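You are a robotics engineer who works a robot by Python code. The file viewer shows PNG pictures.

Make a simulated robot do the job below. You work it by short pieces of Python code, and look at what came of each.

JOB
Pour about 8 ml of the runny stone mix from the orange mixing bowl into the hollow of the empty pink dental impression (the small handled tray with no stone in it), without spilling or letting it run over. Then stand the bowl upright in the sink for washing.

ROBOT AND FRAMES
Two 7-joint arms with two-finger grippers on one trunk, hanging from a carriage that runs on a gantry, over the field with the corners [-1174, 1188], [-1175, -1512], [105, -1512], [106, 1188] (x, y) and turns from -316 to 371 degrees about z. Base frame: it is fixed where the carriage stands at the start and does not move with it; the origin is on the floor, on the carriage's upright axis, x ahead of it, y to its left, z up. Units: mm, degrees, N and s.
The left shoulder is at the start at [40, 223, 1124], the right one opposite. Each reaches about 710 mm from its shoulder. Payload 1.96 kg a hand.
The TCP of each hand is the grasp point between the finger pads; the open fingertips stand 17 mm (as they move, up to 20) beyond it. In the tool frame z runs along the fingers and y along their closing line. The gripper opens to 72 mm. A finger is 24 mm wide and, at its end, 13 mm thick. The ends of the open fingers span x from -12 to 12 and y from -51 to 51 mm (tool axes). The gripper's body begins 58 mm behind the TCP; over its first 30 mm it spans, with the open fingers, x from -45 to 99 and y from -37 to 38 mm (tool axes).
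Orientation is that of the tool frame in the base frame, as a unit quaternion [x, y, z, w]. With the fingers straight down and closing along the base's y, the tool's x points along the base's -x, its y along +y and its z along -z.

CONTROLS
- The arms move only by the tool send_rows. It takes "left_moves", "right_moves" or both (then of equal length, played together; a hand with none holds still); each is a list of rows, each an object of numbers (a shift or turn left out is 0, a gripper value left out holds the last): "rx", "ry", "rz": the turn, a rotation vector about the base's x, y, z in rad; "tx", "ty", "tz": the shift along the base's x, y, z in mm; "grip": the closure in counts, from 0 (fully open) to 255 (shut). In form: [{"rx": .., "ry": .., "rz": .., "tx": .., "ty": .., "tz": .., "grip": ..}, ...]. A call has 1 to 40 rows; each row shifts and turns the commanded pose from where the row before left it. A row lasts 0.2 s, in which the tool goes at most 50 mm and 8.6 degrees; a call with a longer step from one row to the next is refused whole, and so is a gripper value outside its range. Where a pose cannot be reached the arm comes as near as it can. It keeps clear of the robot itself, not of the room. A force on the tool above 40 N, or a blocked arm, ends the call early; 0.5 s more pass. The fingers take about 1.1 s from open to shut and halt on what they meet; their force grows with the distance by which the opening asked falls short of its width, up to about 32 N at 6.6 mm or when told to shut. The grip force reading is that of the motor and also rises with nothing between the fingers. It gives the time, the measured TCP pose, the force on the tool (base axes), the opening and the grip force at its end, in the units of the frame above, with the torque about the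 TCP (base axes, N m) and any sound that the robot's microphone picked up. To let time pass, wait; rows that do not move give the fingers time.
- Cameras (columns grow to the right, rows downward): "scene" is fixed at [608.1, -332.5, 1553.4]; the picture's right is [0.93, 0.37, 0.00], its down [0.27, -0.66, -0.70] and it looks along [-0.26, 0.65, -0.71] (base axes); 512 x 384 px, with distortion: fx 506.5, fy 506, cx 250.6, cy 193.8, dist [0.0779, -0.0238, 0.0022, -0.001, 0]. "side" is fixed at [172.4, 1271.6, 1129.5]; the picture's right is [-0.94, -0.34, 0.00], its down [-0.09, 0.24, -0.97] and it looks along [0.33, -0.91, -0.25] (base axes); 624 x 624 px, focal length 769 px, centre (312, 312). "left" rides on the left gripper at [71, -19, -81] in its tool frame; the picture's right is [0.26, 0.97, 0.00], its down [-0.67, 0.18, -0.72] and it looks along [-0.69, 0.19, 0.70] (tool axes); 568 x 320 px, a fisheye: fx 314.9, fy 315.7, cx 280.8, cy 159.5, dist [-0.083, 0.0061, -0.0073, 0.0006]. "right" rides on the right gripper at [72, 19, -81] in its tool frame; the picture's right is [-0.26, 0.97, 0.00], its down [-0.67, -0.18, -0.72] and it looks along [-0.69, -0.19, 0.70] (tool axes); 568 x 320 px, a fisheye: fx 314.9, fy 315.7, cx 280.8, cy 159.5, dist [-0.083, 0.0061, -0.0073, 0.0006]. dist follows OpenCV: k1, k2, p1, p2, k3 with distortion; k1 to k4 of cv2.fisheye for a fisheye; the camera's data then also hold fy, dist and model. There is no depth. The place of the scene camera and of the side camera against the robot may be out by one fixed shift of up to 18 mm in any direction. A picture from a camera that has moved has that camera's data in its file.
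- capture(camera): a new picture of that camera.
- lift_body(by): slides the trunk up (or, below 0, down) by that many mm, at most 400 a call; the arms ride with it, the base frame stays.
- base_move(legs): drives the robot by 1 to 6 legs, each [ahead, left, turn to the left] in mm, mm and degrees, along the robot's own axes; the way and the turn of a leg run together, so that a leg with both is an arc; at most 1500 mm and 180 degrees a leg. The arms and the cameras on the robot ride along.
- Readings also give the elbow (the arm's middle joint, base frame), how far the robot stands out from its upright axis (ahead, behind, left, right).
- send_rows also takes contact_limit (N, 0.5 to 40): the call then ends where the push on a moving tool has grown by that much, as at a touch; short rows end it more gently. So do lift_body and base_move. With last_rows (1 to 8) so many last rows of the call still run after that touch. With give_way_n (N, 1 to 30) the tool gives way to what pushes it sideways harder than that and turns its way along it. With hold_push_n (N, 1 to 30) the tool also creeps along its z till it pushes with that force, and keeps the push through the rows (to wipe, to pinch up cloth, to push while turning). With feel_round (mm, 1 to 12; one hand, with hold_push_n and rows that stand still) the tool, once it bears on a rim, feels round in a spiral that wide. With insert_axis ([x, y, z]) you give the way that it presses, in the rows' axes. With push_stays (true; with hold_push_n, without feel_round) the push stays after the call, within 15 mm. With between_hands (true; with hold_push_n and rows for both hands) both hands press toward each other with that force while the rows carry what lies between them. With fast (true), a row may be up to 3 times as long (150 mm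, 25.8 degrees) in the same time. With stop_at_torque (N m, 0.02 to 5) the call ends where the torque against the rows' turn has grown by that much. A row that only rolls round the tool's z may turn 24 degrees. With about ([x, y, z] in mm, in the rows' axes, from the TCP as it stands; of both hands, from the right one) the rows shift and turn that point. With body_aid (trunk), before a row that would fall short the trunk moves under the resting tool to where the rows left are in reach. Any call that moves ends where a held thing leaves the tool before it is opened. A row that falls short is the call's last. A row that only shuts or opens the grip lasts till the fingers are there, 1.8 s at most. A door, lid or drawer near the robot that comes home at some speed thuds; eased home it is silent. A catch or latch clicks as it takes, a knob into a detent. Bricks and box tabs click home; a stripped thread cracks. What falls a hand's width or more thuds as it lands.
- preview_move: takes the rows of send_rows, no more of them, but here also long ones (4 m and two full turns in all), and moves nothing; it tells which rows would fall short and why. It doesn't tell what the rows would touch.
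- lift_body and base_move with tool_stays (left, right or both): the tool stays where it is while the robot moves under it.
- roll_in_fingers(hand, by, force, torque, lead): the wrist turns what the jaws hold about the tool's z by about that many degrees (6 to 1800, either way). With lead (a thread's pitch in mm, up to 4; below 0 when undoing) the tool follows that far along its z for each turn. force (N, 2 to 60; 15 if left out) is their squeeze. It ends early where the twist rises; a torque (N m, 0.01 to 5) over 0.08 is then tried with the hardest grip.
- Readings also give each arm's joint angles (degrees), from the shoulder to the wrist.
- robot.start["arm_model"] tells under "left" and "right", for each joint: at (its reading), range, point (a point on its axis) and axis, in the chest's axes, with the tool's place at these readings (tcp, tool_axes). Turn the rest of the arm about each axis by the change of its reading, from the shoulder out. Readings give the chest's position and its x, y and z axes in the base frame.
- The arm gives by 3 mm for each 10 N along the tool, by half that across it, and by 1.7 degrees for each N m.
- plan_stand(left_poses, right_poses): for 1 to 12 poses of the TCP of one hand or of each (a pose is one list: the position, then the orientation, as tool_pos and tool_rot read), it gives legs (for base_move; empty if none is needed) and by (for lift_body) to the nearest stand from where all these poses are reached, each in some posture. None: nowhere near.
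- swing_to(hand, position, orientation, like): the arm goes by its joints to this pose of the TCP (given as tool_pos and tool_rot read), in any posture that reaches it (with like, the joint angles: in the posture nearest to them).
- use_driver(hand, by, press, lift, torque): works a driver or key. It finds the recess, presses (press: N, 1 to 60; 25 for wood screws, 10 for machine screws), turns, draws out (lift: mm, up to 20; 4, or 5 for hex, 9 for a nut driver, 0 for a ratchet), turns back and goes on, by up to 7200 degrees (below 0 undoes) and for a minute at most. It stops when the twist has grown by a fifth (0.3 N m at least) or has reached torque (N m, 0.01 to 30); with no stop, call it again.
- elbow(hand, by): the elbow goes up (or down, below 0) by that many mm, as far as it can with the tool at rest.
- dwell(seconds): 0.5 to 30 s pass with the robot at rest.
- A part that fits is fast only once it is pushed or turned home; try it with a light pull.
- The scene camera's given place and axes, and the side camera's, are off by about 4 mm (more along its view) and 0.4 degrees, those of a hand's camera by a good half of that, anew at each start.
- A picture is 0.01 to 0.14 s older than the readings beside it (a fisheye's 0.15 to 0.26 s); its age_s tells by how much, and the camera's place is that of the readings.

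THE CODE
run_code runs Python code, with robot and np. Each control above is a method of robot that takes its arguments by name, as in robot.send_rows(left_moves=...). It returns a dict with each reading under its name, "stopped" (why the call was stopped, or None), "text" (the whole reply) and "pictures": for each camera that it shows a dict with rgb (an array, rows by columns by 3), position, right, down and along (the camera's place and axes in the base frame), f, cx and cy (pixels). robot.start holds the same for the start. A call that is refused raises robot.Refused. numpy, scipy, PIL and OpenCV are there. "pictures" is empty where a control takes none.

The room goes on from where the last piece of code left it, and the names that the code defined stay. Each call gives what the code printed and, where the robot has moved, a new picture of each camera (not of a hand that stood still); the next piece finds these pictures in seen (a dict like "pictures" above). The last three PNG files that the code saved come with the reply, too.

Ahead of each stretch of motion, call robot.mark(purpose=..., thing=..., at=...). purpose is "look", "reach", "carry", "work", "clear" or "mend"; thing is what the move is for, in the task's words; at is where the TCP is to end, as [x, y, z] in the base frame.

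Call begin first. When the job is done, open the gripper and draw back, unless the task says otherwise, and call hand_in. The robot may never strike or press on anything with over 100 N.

Request:
begin()

```text
The code runs in /workdir/runs/start0.
clock: 0.0
left_tool_pos: [352.1, 368.4, 1086.4]
left_tool_rot: [0.0, 1.0, 0.0, 0.0]
left_wrist_force: [0.5, -0.3, 0.5]
left_wrist_torque: [-0.02, 0.01, 0.04]
left_gripper_width: 71.7
left_gripper_force: 0.0
left_joint angles: [166.7, 6.1, -24.3, 104.6, -0.1, -60.8, -24.9]
left_elbow: [123.4, 261.0, 1367.7]
right_tool_pos: [250.3, 48.0, 1109.2]
right_tool_rot: [0.001, 1.0, 0.0, 0.001]
right_wrist_force: [0.0, 0.2, 0.5]
right_wrist_torque: [-0.03, 0.0, 0.04]
right_gripper_width: 71.8
right_gripper_force: 0.1
right_joint angles: [159.3, -4.7, 70.1, 99.9, 41.1, -62.3, 31.3]
right_elbow: [138.9, -173.1, 1363.9]
trunk travel left (down, up): [-447.0, 393.0]
robot x, y, heading: [-1.0, -0.6, -0.1]
stands out: [398.0, 94.0, 420.0, 278.0]
chest position: [-1.0, -0.1, 1123.8]
chest axes: [[1.0, 0.0, 0.0], [0.0, 1.0, 0.0], [0.0, 0.0, 1.0]]
at 0 s; pictures: scene, right, left, side
```

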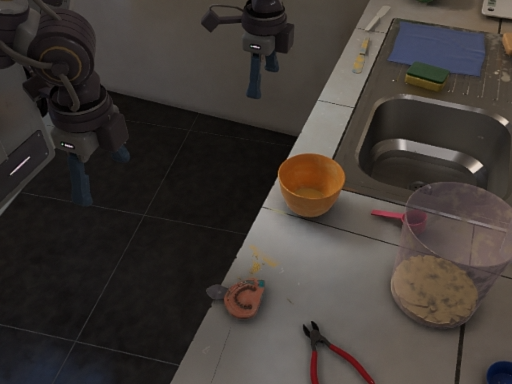

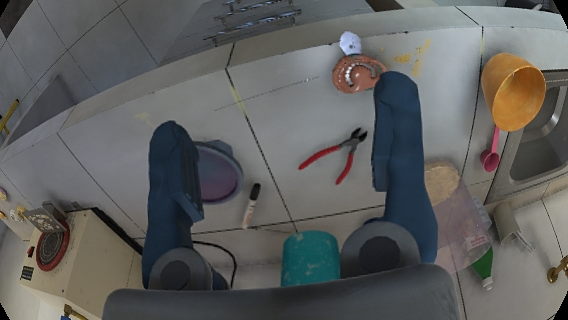

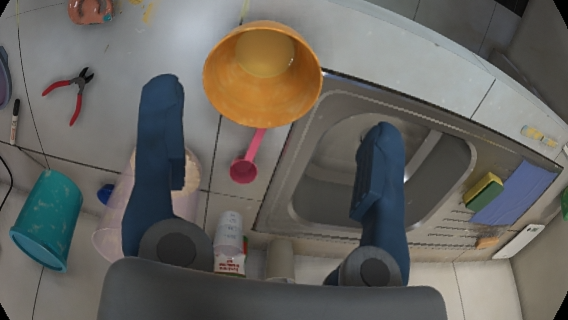

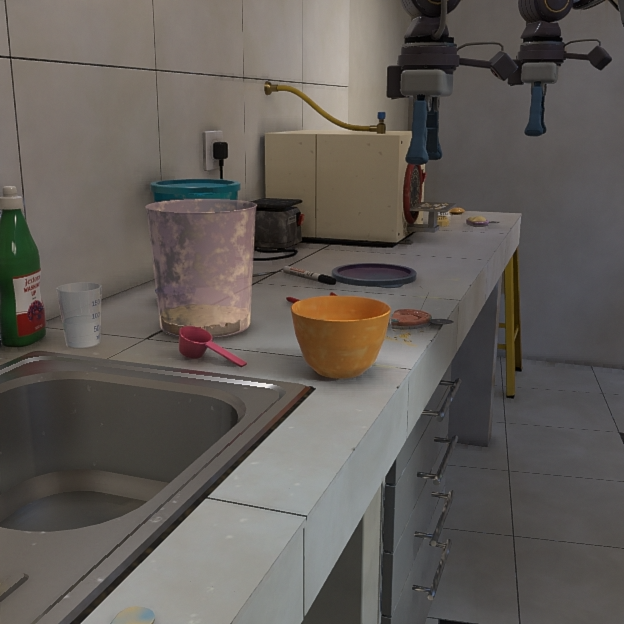

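```python
import cv2, json
from PIL import Image
S=robot.start
print(S.keys())
for k,p in S['pictures'].items():
    print(k,{a:(b if a!='rgb' else b.shape) for a,b in p.items()})
print(S['arm_model'])
def crop(p,box,s,name):
    im=Image.fromarray(p['rgb']).crop(box)
    im=im.resize((im.width*s,im.height*s),Image.BICUBIC); im.save(name)
P0=S['pictures']
crop(P0['scene'],(190,130,370,340),5,'a.png')
crop(P0['side'],(270,270,470,400),5,'b.png')
crop(P0['left'],(170,0,350,150),6,'c.png')
```

```text
dict_keys(['stopped', 'text', 'clock', 'left_tool_pos', 'left_tool_rot', 'left_wrist_force', 'left_wrist_torque', 'left_gripper_width', 'left_gripper_force', 'left_joint angles', 'left_elbow', 'right_tool_pos', 'right_tool_rot', 'right_wrist_force', 'right_wrist_torque', 'right_gripper_width', 'right_gripper_force', 'right_joint angles', 'right_elbow', 'trunk travel left (down, up)', 'robot x, y, heading', 'stands out', 'chest position', 'chest axes', 'pictures', 'arm_model'])
scene {'position': array([ 608.1, -332.5, 1553.4]), 'right': array([0.9275, 0.3739, 0.    ]), 'down': array([ 0.266 , -0.6598, -0.7027]), 'along': array([-0.2628,  0.6518, -0.7114]), 'f': 506.5, 'cx': 250.6, 'cy': 193.8, 'fy': 506.0, 'dist': array([ 0.0779, -0.0238,  0.0022, -0.001 ,  0.    ]), 'model': 'radial', 'age_s': 0.112, 'rgb': (384, 512, 3)}
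right {'position': array([ 178.4,   68.1, 1191.4]), 'right': array([0.2594, 0.9658, 0.0013]), 'down': array([ 0.6743, -0.1821,  0.7156]), 'along': array([ 0.6914, -0.1848, -0.6985]), 'f': 314.9, 'cx': 280.8, 'cy': 159.5, 'fy': 315.7, 'dist': array([-0.083 ,  0.0061, -0.0073,  0.0006]), 'model': 'fisheye', 'age_s': 0.201, 'rgb': (320, 568, 3)}
left {'position': array([ 281.6,  350.3, 1169. ]), 'right': array([-2.598e-01,  9.657e-01,  5.000e-04]), 'down': array([0.6743, 0.1811, 0.7159]), 'along': array([ 0.6912,  0.1863, -0.6982]), 'f': 314.9, 'cx': 280.8, 'cy': 159.5, 'fy': 315.7, 'dist': array([-0.083 ,  0.0061, -0.0073,  0.0006]), 'model': 'fisheye', 'age_s': 0.2, 'rgb': (320, 568, 3)}
side {'position': array([ 172.4, 1271.6, 1129.5]), 'right': array([-0.9406, -0.3396,  0.    ]), 'down': array([-0.0858,  0.2377, -0.9676]), 'along': array([ 0.3286, -0.91  , -0.2527]), 'f': 768.9, 'cx': 312.0, 'cy': 312.0, 'age_s': 0.108, 'rgb': (624, 624, 3)}
{'left': {'at': [166.72, 6.06, -24.34, 104.6, -0.12, -60.82, -24.94], 'range': [[-66.0, 170.0], [-23.0, 147.0], [-147.0, 147.0], [2.0, 144.0], [-84.0, 84.0], [-115.0, 115.0], [-172.0, 172.0]], 'point': [[40.0, 157.9, 0.0], [40.0, 222.7, 0.0], [57.9, 230.9, 75.7], [123.9, 261.6, 245.2], [297.5, 342.8, 170.0], [352.4, 368.3, 136.2], [352.4, 368.3, 81.2]], 'axis': [[0.0, -1.0, 0.0], [-0.9733, 0.0, 0.2297], [-0.2284, -0.1056, -0.9678], [-0.4233, 0.906, 0.001], [0.4421, 0.2056, 0.8731], [0.4216, -0.9068, 0.0], [0.0, 0.0, 1.0]], 'slides': [False, False, False, False, False, False, False], 'tcp': [352.4, 368.3, -36.8], 'tool_axes': [[-1.0, 0.0, 0.0], [0.0, 1.0, 0.0], [0.0, 0.0, -1.0]]}, 'right': {'at': [159.34, -4.73, 70.05, 99.88, 41.14, -62.29, 31.31], 'range': [[-66.0, 170.0], [-23.0, 147.0], [-147.0, 147.0], [2.0, 144.0], [-84.0, 84.0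], [-115.0, 115.0], [-172.0, 172.0]], 'point': [[40.0, -157.9, 0.0], [40.0, -222.7, 0.0], [67.5, -216.2, 72.9], [139.7, -175.2, 237.7], [197.1, 16.9, 190.9], [249.6, 48.9, 158.6], [249.6, 48.9, 103.6]], 'axis': [[0.0, -1.0, 0.0], [0.9357, 0.0, -0.3529], [0.3517, 0.0824, 0.9325], [-0.8895, 0.34, 0.3054], [-0.3965, -0.2419, -0.8856], [0.5204, -0.8539, 0.0003], [0.0007, 0.0001, -1.0]], 'slides': [False, False, False, False, False, False, False], 'tcp': [249.7, 48.9, -14.4], 'tool_axes': [[-1.0, -0.0008, -0.0007], [-0.0008, 1.0, 0.0001], [0.0007, 0.0001, -1.0]]}}
at 0 s; pictures: a.png, b.png, c.png
```

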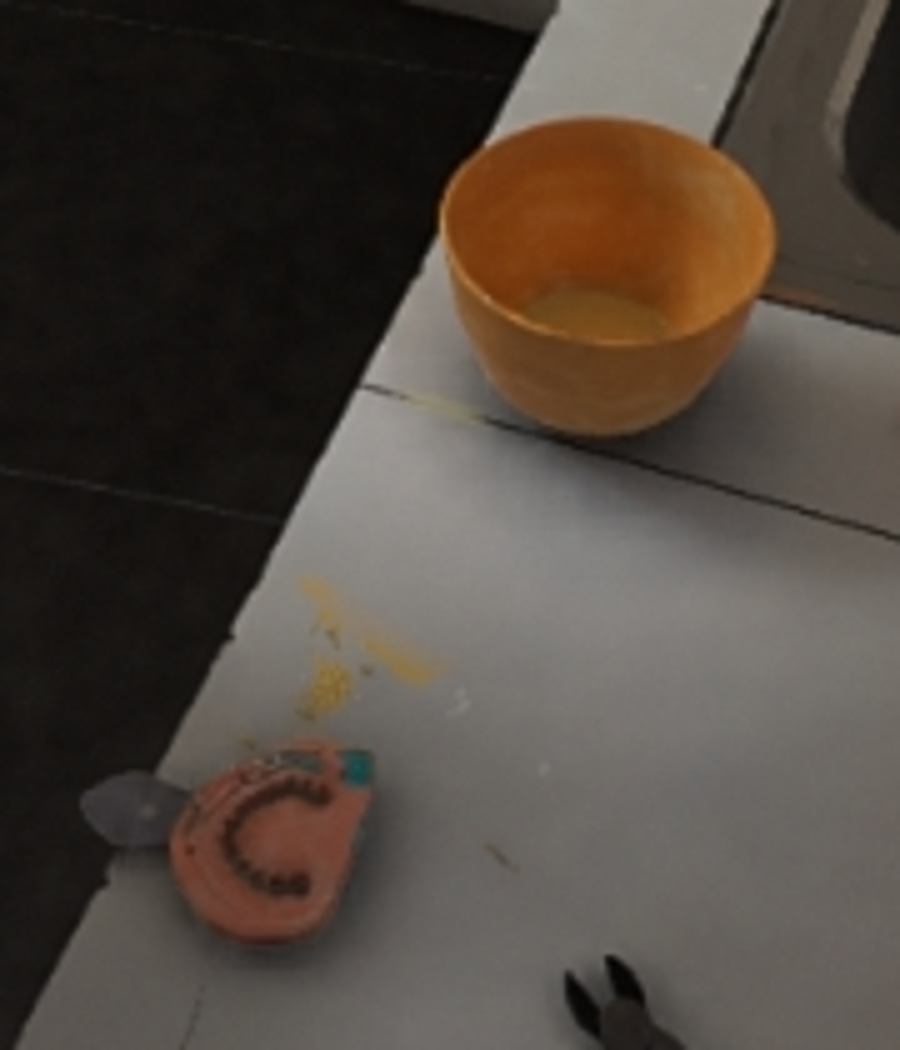

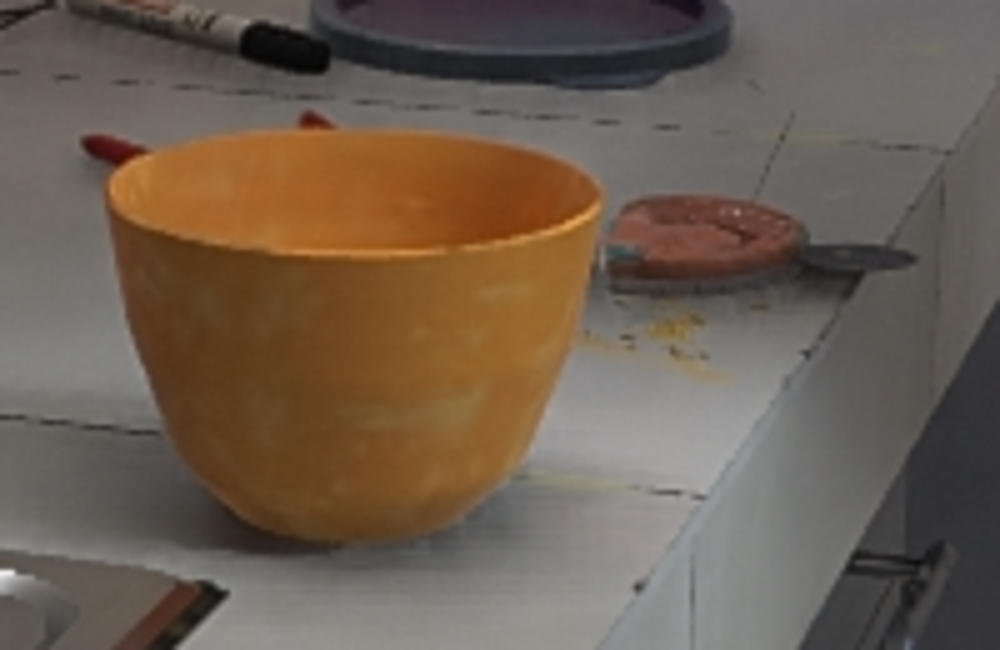

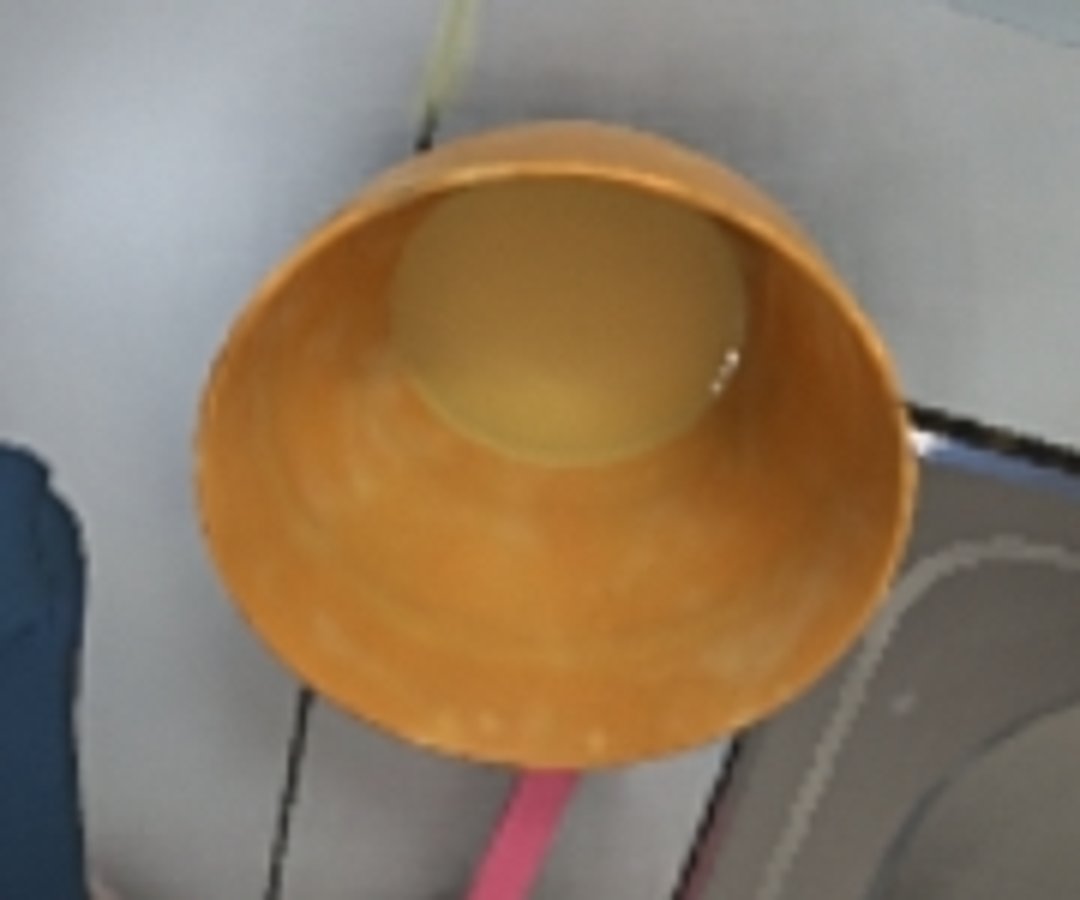

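```python
from scipy.spatial.transform import Rotation as Rot
from scipy.optimize import least_squares
def Kmat(p): return np.array([[p['f'],0,p['cx']],[0,p.get('fy',p['f']),p['cy']],[0,0,1.]])
def Rm(p): return np.array([p['right'],p['down'],p['along']])
def proj(p,X):
    X=np.atleast_2d(np.array(X,float)); Xc=(X-p['position'])@Rm(p).T
    K=Kmat(p)
    if p.get('model')=='fisheye':
        r=np.hypot(Xc[:,0],Xc[:,1]); th=np.arctan2(r,Xc[:,2]); k=p['dist']
        td=th*(1+k[0]*th**2+k[1]*th**4+k[2]*th**6+k[3]*th**8)
        s=td/np.maximum(r,1e-9)
        return np.c_[K[0,0]*Xc[:,0]*s+K[0,2],K[1,1]*Xc[:,1]*s+K[1,2]]
    d=p.get('dist',np.zeros(5))
    return cv2.projectPoints(Xc.reshape(-1,1,3),np.zeros(3),np.zeros(3),K,np.array(d,float))[0].reshape(-1,2)
def ray(p,uv):
    uv=np.atleast_2d(np.array(uv,float)); K=Kmat(p)
    if p.get('model')=='fisheye':
        x=(uv[:,0]-K[0,2])/K[0,0]; y=(uv[:,1]-K[1,2])/K[1,1]; td=np.hypot(x,y); k=p['dist']; th=td.copy()
        for i in range(30):
            f=th*(1+k[0]*th**2+k[1]*th**4+k[2]*th**6+k[3]*th**8)-td
            df=1+3*k[0]*th**2+5*k[1]*th**4+7*k[2]*th**6+9*k[3]*th**8
            th=th-f/df
        s=np.sin(th)/np.maximum(td,1e-9); d=np.c_[x*s,y*s,np.cos(th)]
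    else:
        n=cv2.undistortPoints(uv.reshape(-1,1,2),K,np.array(p.get('dist',np.zeros(5)),float)).reshape(-1,2)
        d=np.c_[n,np.ones(len(n))]
    d=d@Rm(p); return d/np.linalg.norm(d,axis=1,keepdims=True)
def onz(p,uv,z):
    d=ray(p,uv); t=(z-p['position'][2])/d[:,2]; return p['position']+d*t[:,None]
def tri(obs):
    A=np.zeros((3,3));b=np.zeros(3)
    for p,uv in obs:
        d=ray(p,uv)[0]; M=np.eye(3)-np.outer(d,d); A+=M;b+=M@p['position']
    X=np.linalg.solve(A,b)
    return X,[np.round(proj(p,X)[0]-uv,1) for p,uv in obs]
np.set_printoptions(precision=2,suppress=True,linewidth=160)
crop(P0['right'],(310,15,440,110),8,'a.png')
crop(P0['right'],(460,35,568,185),6,'b.png')
crop(P0['side'],(400,185,520,245),8,'c.png')
```

```text
at 0 s; pictures: a.png, b.png, c.png
```

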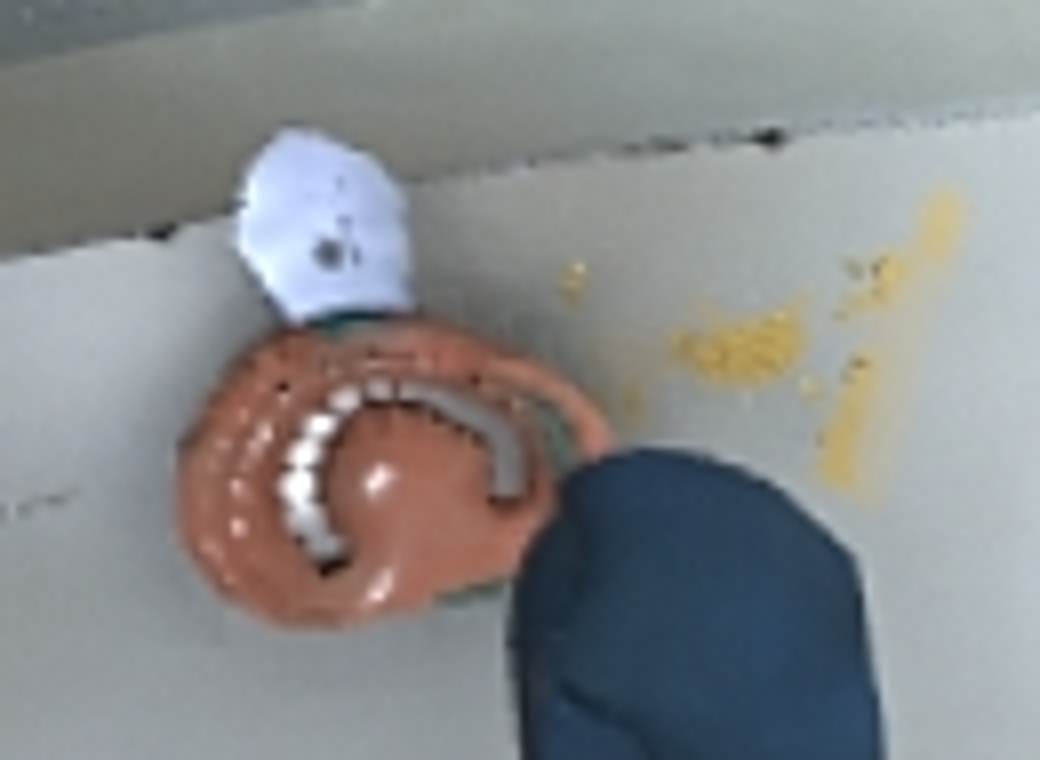

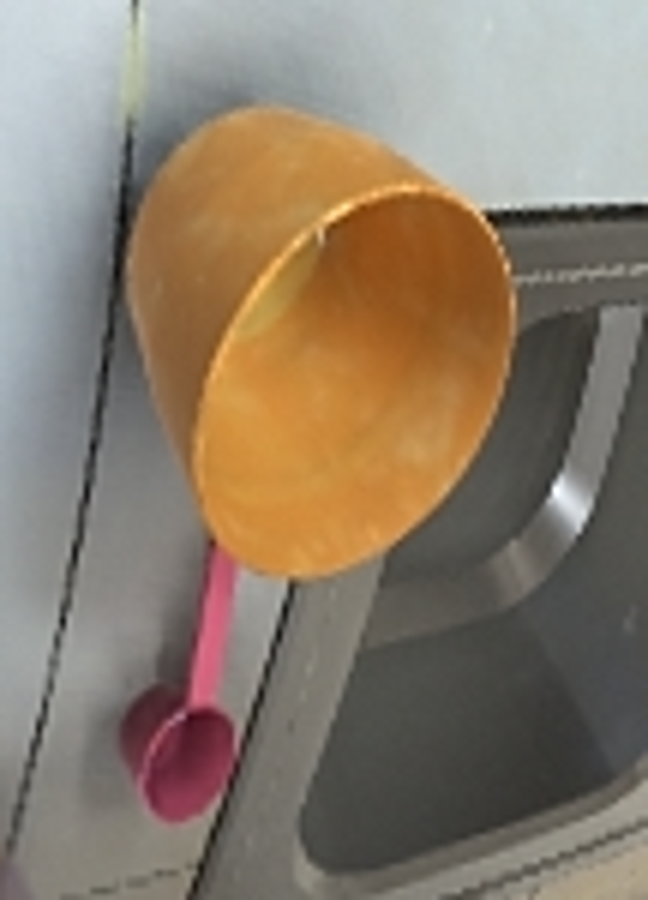

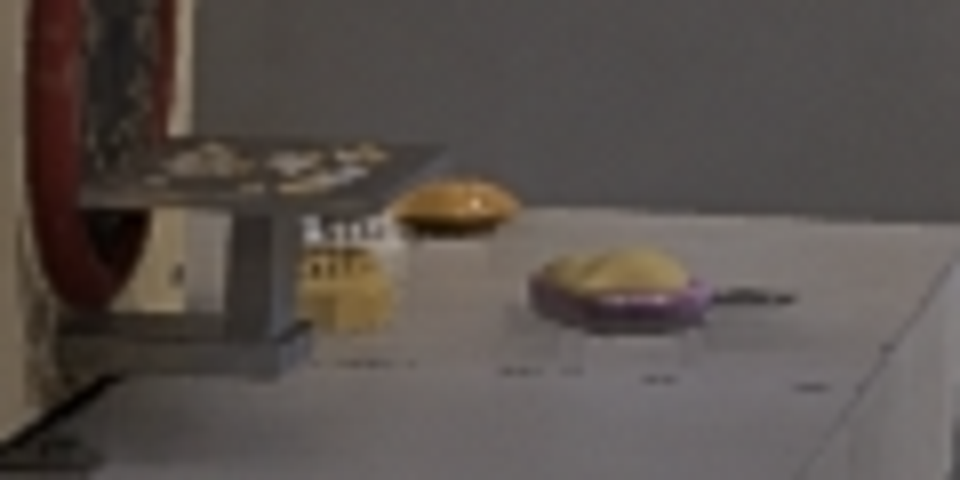

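```python
def cp(box,s,pts): return (np.array(pts,float)+0.5)/s-0.5+np.array(box[:2])
rimobs={
'scene':cp((190,130),5,[(441,220),(460,170),(520,130),(600,116),(680,130),(750,180),(776,240),(750,298),(690,332),(610,345),(530,326),(465,280)]),
'side':cp((270,270),5,[(106,192),(150,153),(250,131),(350,128),(450,134),(550,157),(604,197),(560,230),(460,253),(350,258),(240,250),(140,225)]),
'left':cp((170,0),6,[(195,460),(230,330),(350,210),(550,162),(740,215),(860,325),(916,470),(880,610),(740,728),(560,770),(400,742),(250,630)]),
'right':cp((460,35),6,[(193,460),(205,365),(260,280),(330,212),(410,184),(480,210),(516,300),(490,420),(400,535),(300,579),(220,545)])}
def rimres(x,p,uv):
    X=onz(p,uv,x[2]); return np.hypot(X[:,0]-x[0],X[:,1]-x[1])-x[3]
def circ(x,n=720):
    a=np.linspace(0,2*np.pi,n); return np.c_[x[0]+x[3]*np.cos(a),x[1]+x[3]*np.sin(a),np.full(n,x[2])]
def curved(c,uv):
    d=np.linalg.norm(uv[:,None]-c[None],axis=2); i=d.argmin(1); i=np.clip(i,1,len(c)-2)
    t=c[i+1]-c[i-1]; t/=np.linalg.norm(t,axis=1,keepdims=True); e=uv-c[i]
    return e[:,0]*t[:,1]-e[:,1]*t[:,0]
for cams in (['left','right'],['scene','side'],['left','right','scene','side']):
    r=least_squares(lambda x:np.concatenate([curved(proj(P0[c],circ(x)),rimobs[c]) for c in cams]),[430,350,920,58])
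    print(cams,r.x,np.std(r.fun))
print(tri([(P0['right'],cp((310,15),8,(768,138))),(P0['scene'],cp((190,130),5,(230,637))),(P0['side'],cp((270,270),5,(806,353)))]))
print(tri([(P0['right'],cp((310,15),8,(328,254))),(P0['scene'],cp((190,130),5,(148,810)))]))
crop(P0['left'],(0,0,180,140),6,'a.png')
crop(P0['scene'],(280,170,440,384),5,'b.png')
crop(P0['right'],(200,0,400,200),5,'c.png')
```

```text
['left', 'right'] [454.4  375.88 885.05  64.03] 1.0112701060267248
['scene', 'side'] [455.01 369.2  889.03  64.19] 1.618009040858416
['left', 'right', 'scene', 'side'] [452.95 374.15 888.27  63.75] 1.7059490309177425
(array([368.7 , 196.22, 802.38]), [array([-1.,  3.]), array([ 1.9, -1.2]), array([4.5, 1.9])])
(array([371.46, 112.7 , 805.84]), [array([-1.4, -0.6]), array([ 0.9, -0.9])])
at 0 s; pictures: a.png, b.png, c.png
```

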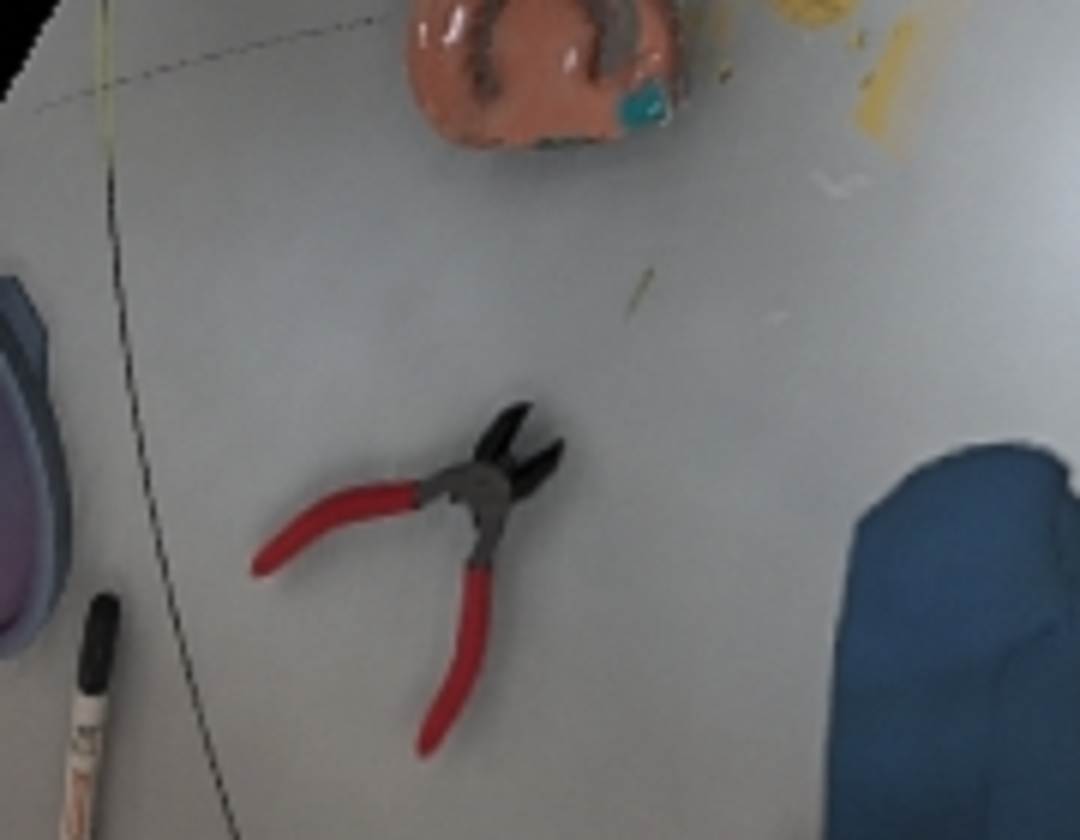

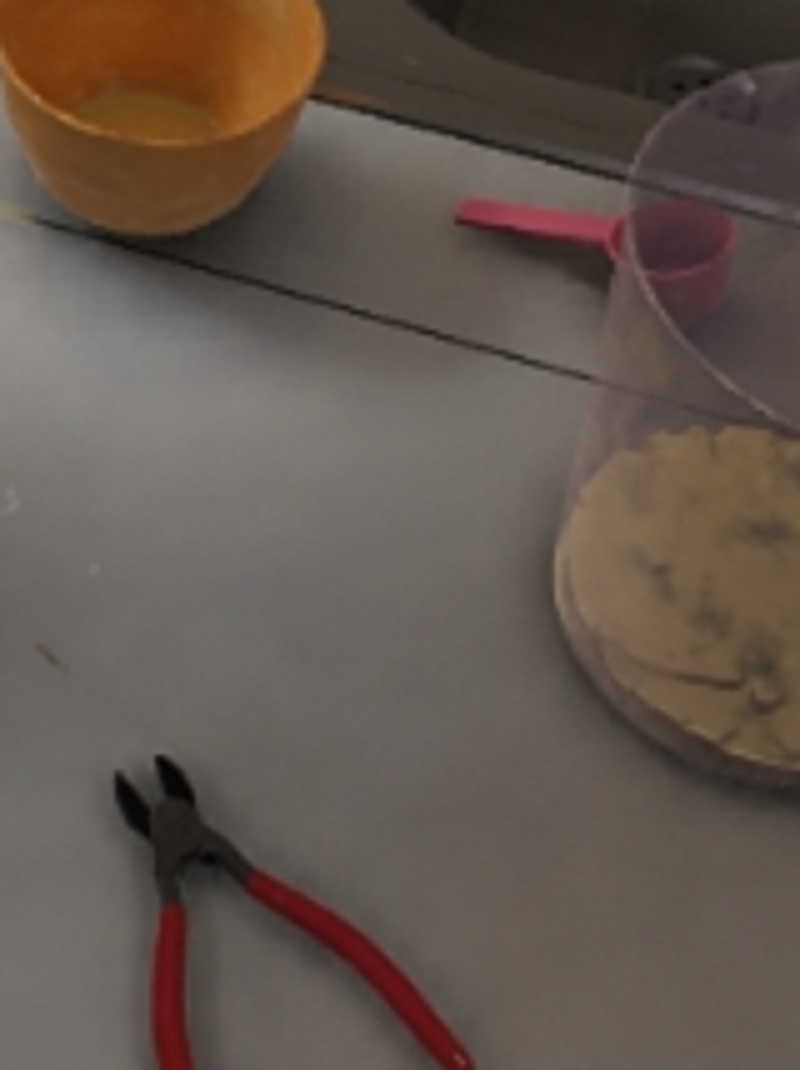

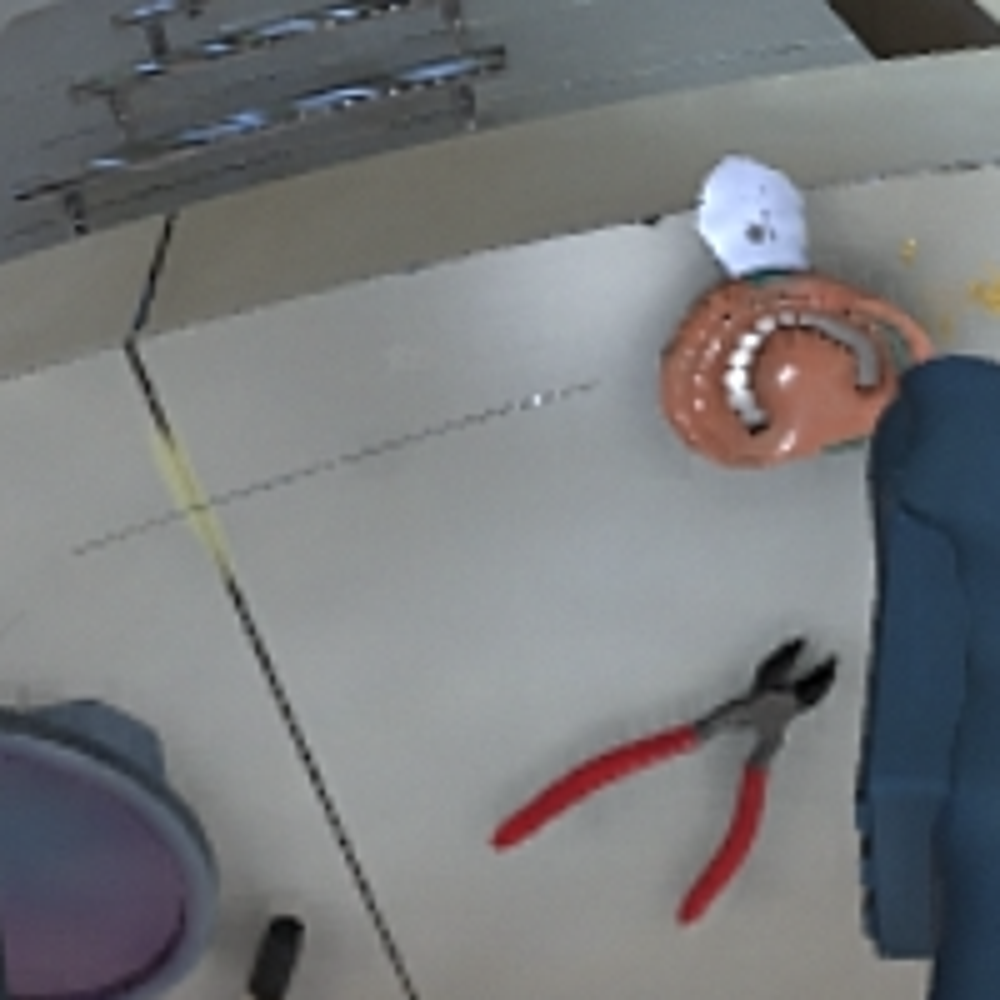

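```python
L=lambda u:('left',cp((0,0),6,u)); Sa=lambda u:('scene',cp((190,130),5,u)); Sb=lambda u:('scene',cp((280,170),5,u))
Rc=lambda u:('right',cp((200,0),5,u)); Ra=lambda u:('right',cp((310,15),8,u)); Sd=lambda u:('side',cp((270,270),5,u))
pts={
'tipA':([L((532,403)),Sb((118,771)),Rc((805,640))],0),
'tipB':([L((565,438)),Sb((159,755)),Rc((836,657))],0),
'h1':([L((257,571)),Rc((496,843)),Sd((306,119))],0),
'h2':([L((425,752)),Rc((684,919)),Sd((86,144))],0),
'j1':([Rc((130,343)),Sd((948,153))],1),
'sx':([L((106,88)),Rc((200,508)),Sd((783,135))],1),
'j2':([Sa((360,385)),Sd((706,496)),('right',np.array([481.5,26.5]))],1),
'chip':([Ra((768,138)),Sa((230,637)),Sd((806,353))],1),
'chip2':([Ra((160,235)),Sa((105,882))],1),
'teal':([L((645,105)),Sa((355,767)),Sd((622,252))],0),
'yel':([L((873,130)),Sa((425,674)),Ra((838,476))],1),
'wd':([L((776,317)),Sa((543,769))],1),
'hole':([Ra((328,254)),Sa((148,810))],0),
'red1':([L((416,495)),Sb((172,905)),Rc((695,737))],0),
'red2':([L((479,567)),Sb((251,879)),Rc((756,770))],0),
}
cams=['left','right','scene','side']
def adj(p,d):
    q=dict(p); R=Rot.from_rotvec(np.radians(d[3:6])).as_matrix()
    q['position']=p['position']+d[:3]
    for k in('right','down','along'): q[k]=R@p[k]
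    return q
names=list(pts)
X0=np.array([tri([(P0[c],u) for c,u in pts[n][0]])[0] for n in names])
def unpack(x):
    D=x[:24].reshape(4,6).copy(); sh=x[24:27]
    D2=D.copy(); D2[2,:3]+=sh; D2[3,:3]+=sh
    return D,sh,{c:adj(P0[c],D2[i]) for i,c in enumerate(cams)},x[27:31],x[31],x[32:].reshape(-1,3)
def res(x):
    D,sh,C,rim,zc,X=unpack(x); r=[]
    for i,n in enumerate(names):
        for c,u in pts[n][0]: r+=list((proj(C[c],X[i])[0]-u)/0.5)
        if pts[n][1]: r.append((X[i,2]-zc)/0.5)
    for c in cams: r+=list(curved(proj(C[c],circ(rim)),rimobs[c])/0.5)
    r+=list((D/np.array([[1.5]*3+[.15]*3]*2+[[3]*3+[.25]*3]*2)).ravel())+list(sh/8)
    return np.array(r)
r=least_squares(res,np.r_[np.zeros(27),454,375,886,64,795,X0.ravel()],x_scale='jac',diff_step=None)
D,sh,C0,rim,zc,X=unpack(r.x); print(D,sh,rim,zc,np.std(r.fun))
for n,x in zip(names,X): print(n,x)
cov=np.linalg.inv(r.jac.T@r.jac); print(np.sqrt(np.diag(cov))[24:32])
```

```text
[[-2.06 -0.43  0.58 -0.2  -0.02  0.11]
 [ 2.16  0.24 -0.68  0.03 -0.04 -0.1 ]
 [ 0.95 -0.28 -1.08 -0.13 -0.01 -0.32]
 [-1.35  1.07  1.49  0.28  0.19 -0.21]] [-2.82  5.64  2.91] [452.36 374.42 887.06  63.71] 801.5710698917852 0.5617645690184709
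tipA [525.06 111.36 803.92]
tipB [535.46 121.62 803.57]
h1 [591.    -8.2  807.04]
h2 [652.69  52.46 806.76]
j1 [367.3  -62.28 801.36]
sx [427.5  -62.49 801.77]
j2 [366.82 335.42 801.7 ]
chip [367.14 198.46 801.5 ]
chip2 [367.8   86.9  801.51]
teal [433.87 153.88 814.09]
yel [440.86 208.84 801.64]
wd [492.99 185.77 801.52]
hole [372.69 113.81 810.06]
red1 [555.06  69.45 809.12]
red2 [576.58  88.46 808.37]
[3.   2.95 3.03 1.38 1.33 1.54 0.24 1.73]
at 0 s; pictures: none, as the robot has not moved
```

```python
p=C0['side']; rgb=p['rgb'].astype(float)
big=cv2.resize(p['rgb'][285:390,280:400],None,fx=8,fy=8,interpolation=cv2.INTER_CUBIC).astype(float)
m=((big[...,0]-big[...,2])>45)&(big[...,1]-big[...,2]>18)
prof=[]
for z in np.arange(803,888,4.):
    best=0
    for R_ in np.arange(10,70,.25):
        uv=proj(p,circ([rim[0],rim[1],z,R_],120)); ij=((uv-[280,285]+.5)*8-.5).round().astype(int)
        if m[ij[:,1].clip(0,m.shape[0]-1),ij[:,0].clip(0,m.shape[1]-1)].mean()>0.93: best=R_
    prof.append((z-zc,best))
print(np.array(prof).T)
liq={'left':cp((170,0),6,[(390,300),(400,245),(430,200),(410,380),(480,445),(570,467),(660,447),(725,385),(749,310),(735,245)]),
'scene':cp((190,130),5,[(523,312),(550,292),(590,286),(630,295),(668,322)]),
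'right':cp((460,35),6,[(320,255),(300,297),(270,328),(245,343)])}
r2=least_squares(lambda x:np.concatenate([curved(proj(C0[c],circ(x)),liq[c]) for c in liq]),[452,374,815,35]); print(r2.x,np.std(r2.fun))
r2=least_squares(lambda x:np.concatenate([curved(proj(C0[c],circ(np.r_[rim[:2],x])),liq[c]) for c in liq]),[815,35]); print(r2.x,np.std(r2.fun))
def ortho(p,z,x0,x1,y0,y1,s=8,grid=10):
    xs=np.arange(x0,x1,1/s); ys=np.arange(y1,y0,-1/s); XX,YY=np.meshgrid(xs,ys)
    uv=proj(p,np.c_[XX.ravel(),YY.ravel(),np.full(XX.size,z)]).astype(np.float32)
    im=cv2.remap(p['rgb'],uv[:,0].reshape(XX.shape),uv[:,1].reshape(XX.shape),cv2.INTER_CUBIC)
    o=im.copy()
    for x in np.arange(np.ceil(x0/grid)*grid,x1,grid):
        cv2.line(o,(int((x-x0)*s),0),(int((x-x0)*s),im.shape[0]),(0,255,255),1)
    for y in np.arange(np.ceil(y0/grid)*grid,y1,grid):
        cv2.line(o,(0,int((y1-y)*s)),(im.shape[1],int((y1-y)*s)),(0,255,255),1)
    im=cv2.addWeighted(im,.8,o,.2,0)
    for x in np.arange(np.ceil(x0/grid/2)*grid*2,x1,grid*2): cv2.putText(im,str(int(x)),(int((x-x0)*s),12),0,.4,(255,255,0),1)
    for y in np.arange(np.ceil(y0/grid/2)*grid*2,y1,grid*2): cv2.putText(im,str(int(y)),(0,int((y1-y)*s)),0,.4,(255,255,0),1)
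    return im
ims=[ortho(C0[c],815,340,460,60,180,5) for c in cams]
Image.fromarray(np.vstack([np.hstack(ims[:2]),np.hstack(ims[2:])])).save('a.png')
crop(P0['side'],(385,300,460,340),14,'b.png')
crop(P0['scene'],(200,270,275,325),14,'c.png')
```

```text
[[ 1.43  5.43  9.43 13.43 17.43 21.43 25.43 29.43 33.43 37.43 41.43 45.43 49.43 53.43 57.43 61.43 65.43 69.43 73.43 77.43 81.43 85.43]
 [27.75 33.75 37.5  41.5  44.25 46.25 48.   49.   50.5  52.   53.75 55.25 56.5  57.75 58.5  59.5  60.25 61.   62.   62.5  63.25 63.5 ]]
[451.46 374.03 815.86  37.64] 0.44566781390398513
[814.76  37.82] 0.5084886152435436
at 0 s; pictures: a.png, b.png, c.png
```

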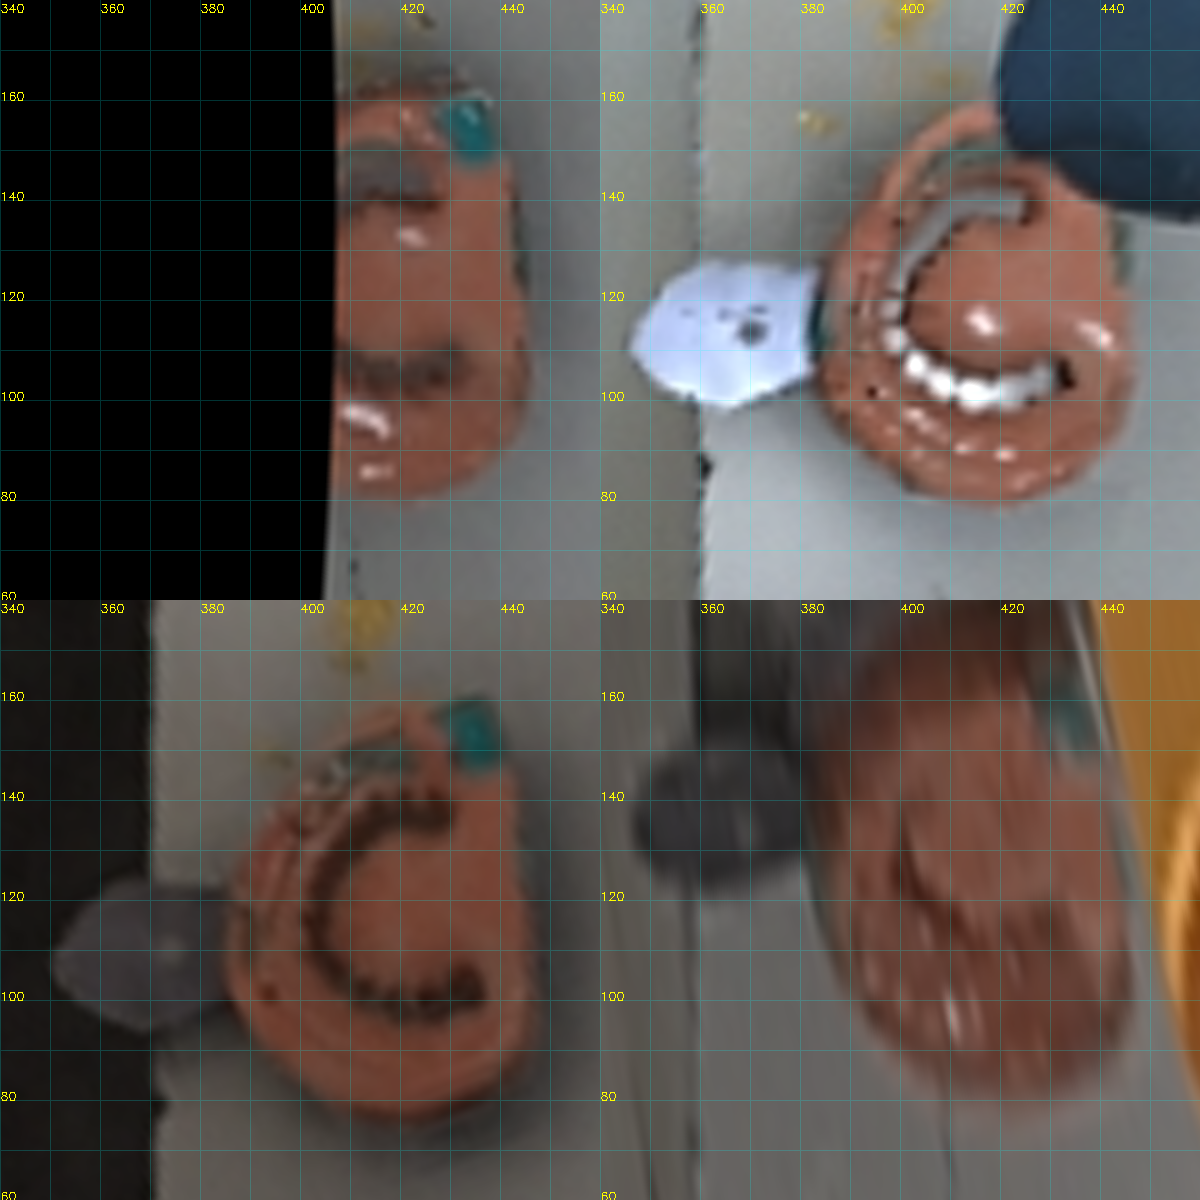

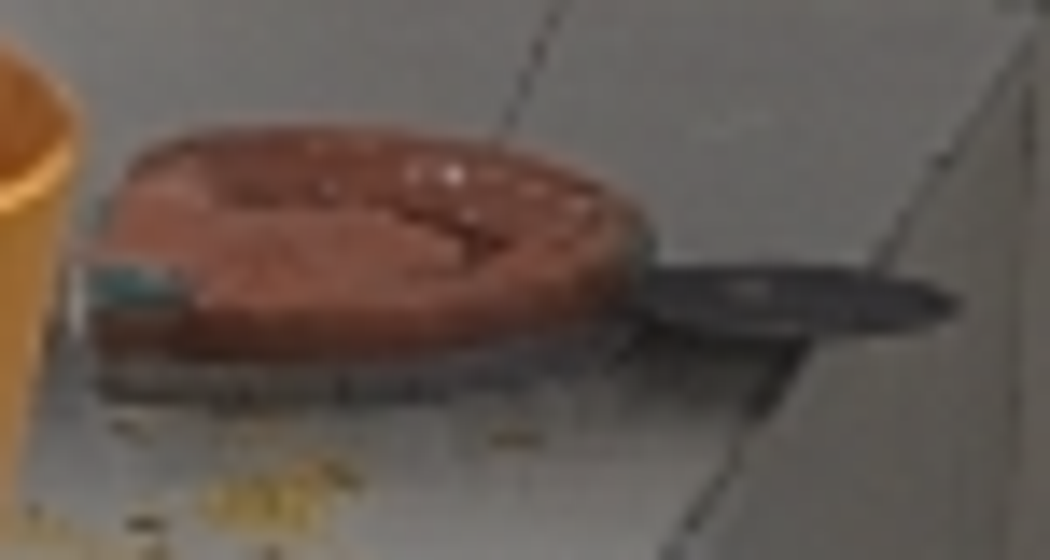

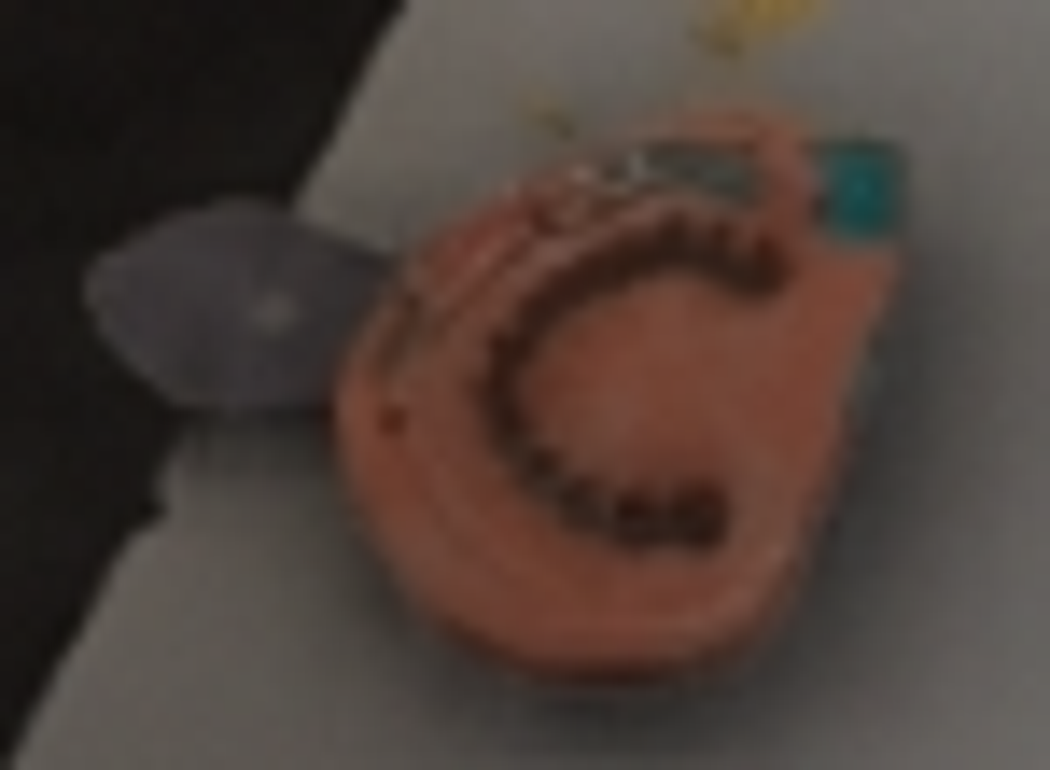

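```python
def cropg(p,box,s,name,g=0.6):
    a=(255*(p['rgb']/255.)**g).astype(np.uint8)
    im=Image.fromarray(a).crop(box); im=im.resize((im.width*s,im.height*s),Image.BICUBIC); im.save(name)
cropg(P0['scene'],(325,70,512,230),6,'a.png')
cropg(P0['left'],(240,60,500,290),4,'b.png')
cropg(P0['side'],(0,340,330,624),3,'c.png')
```

```text
at 0 s; pictures: a.png, b.png, c.png
```

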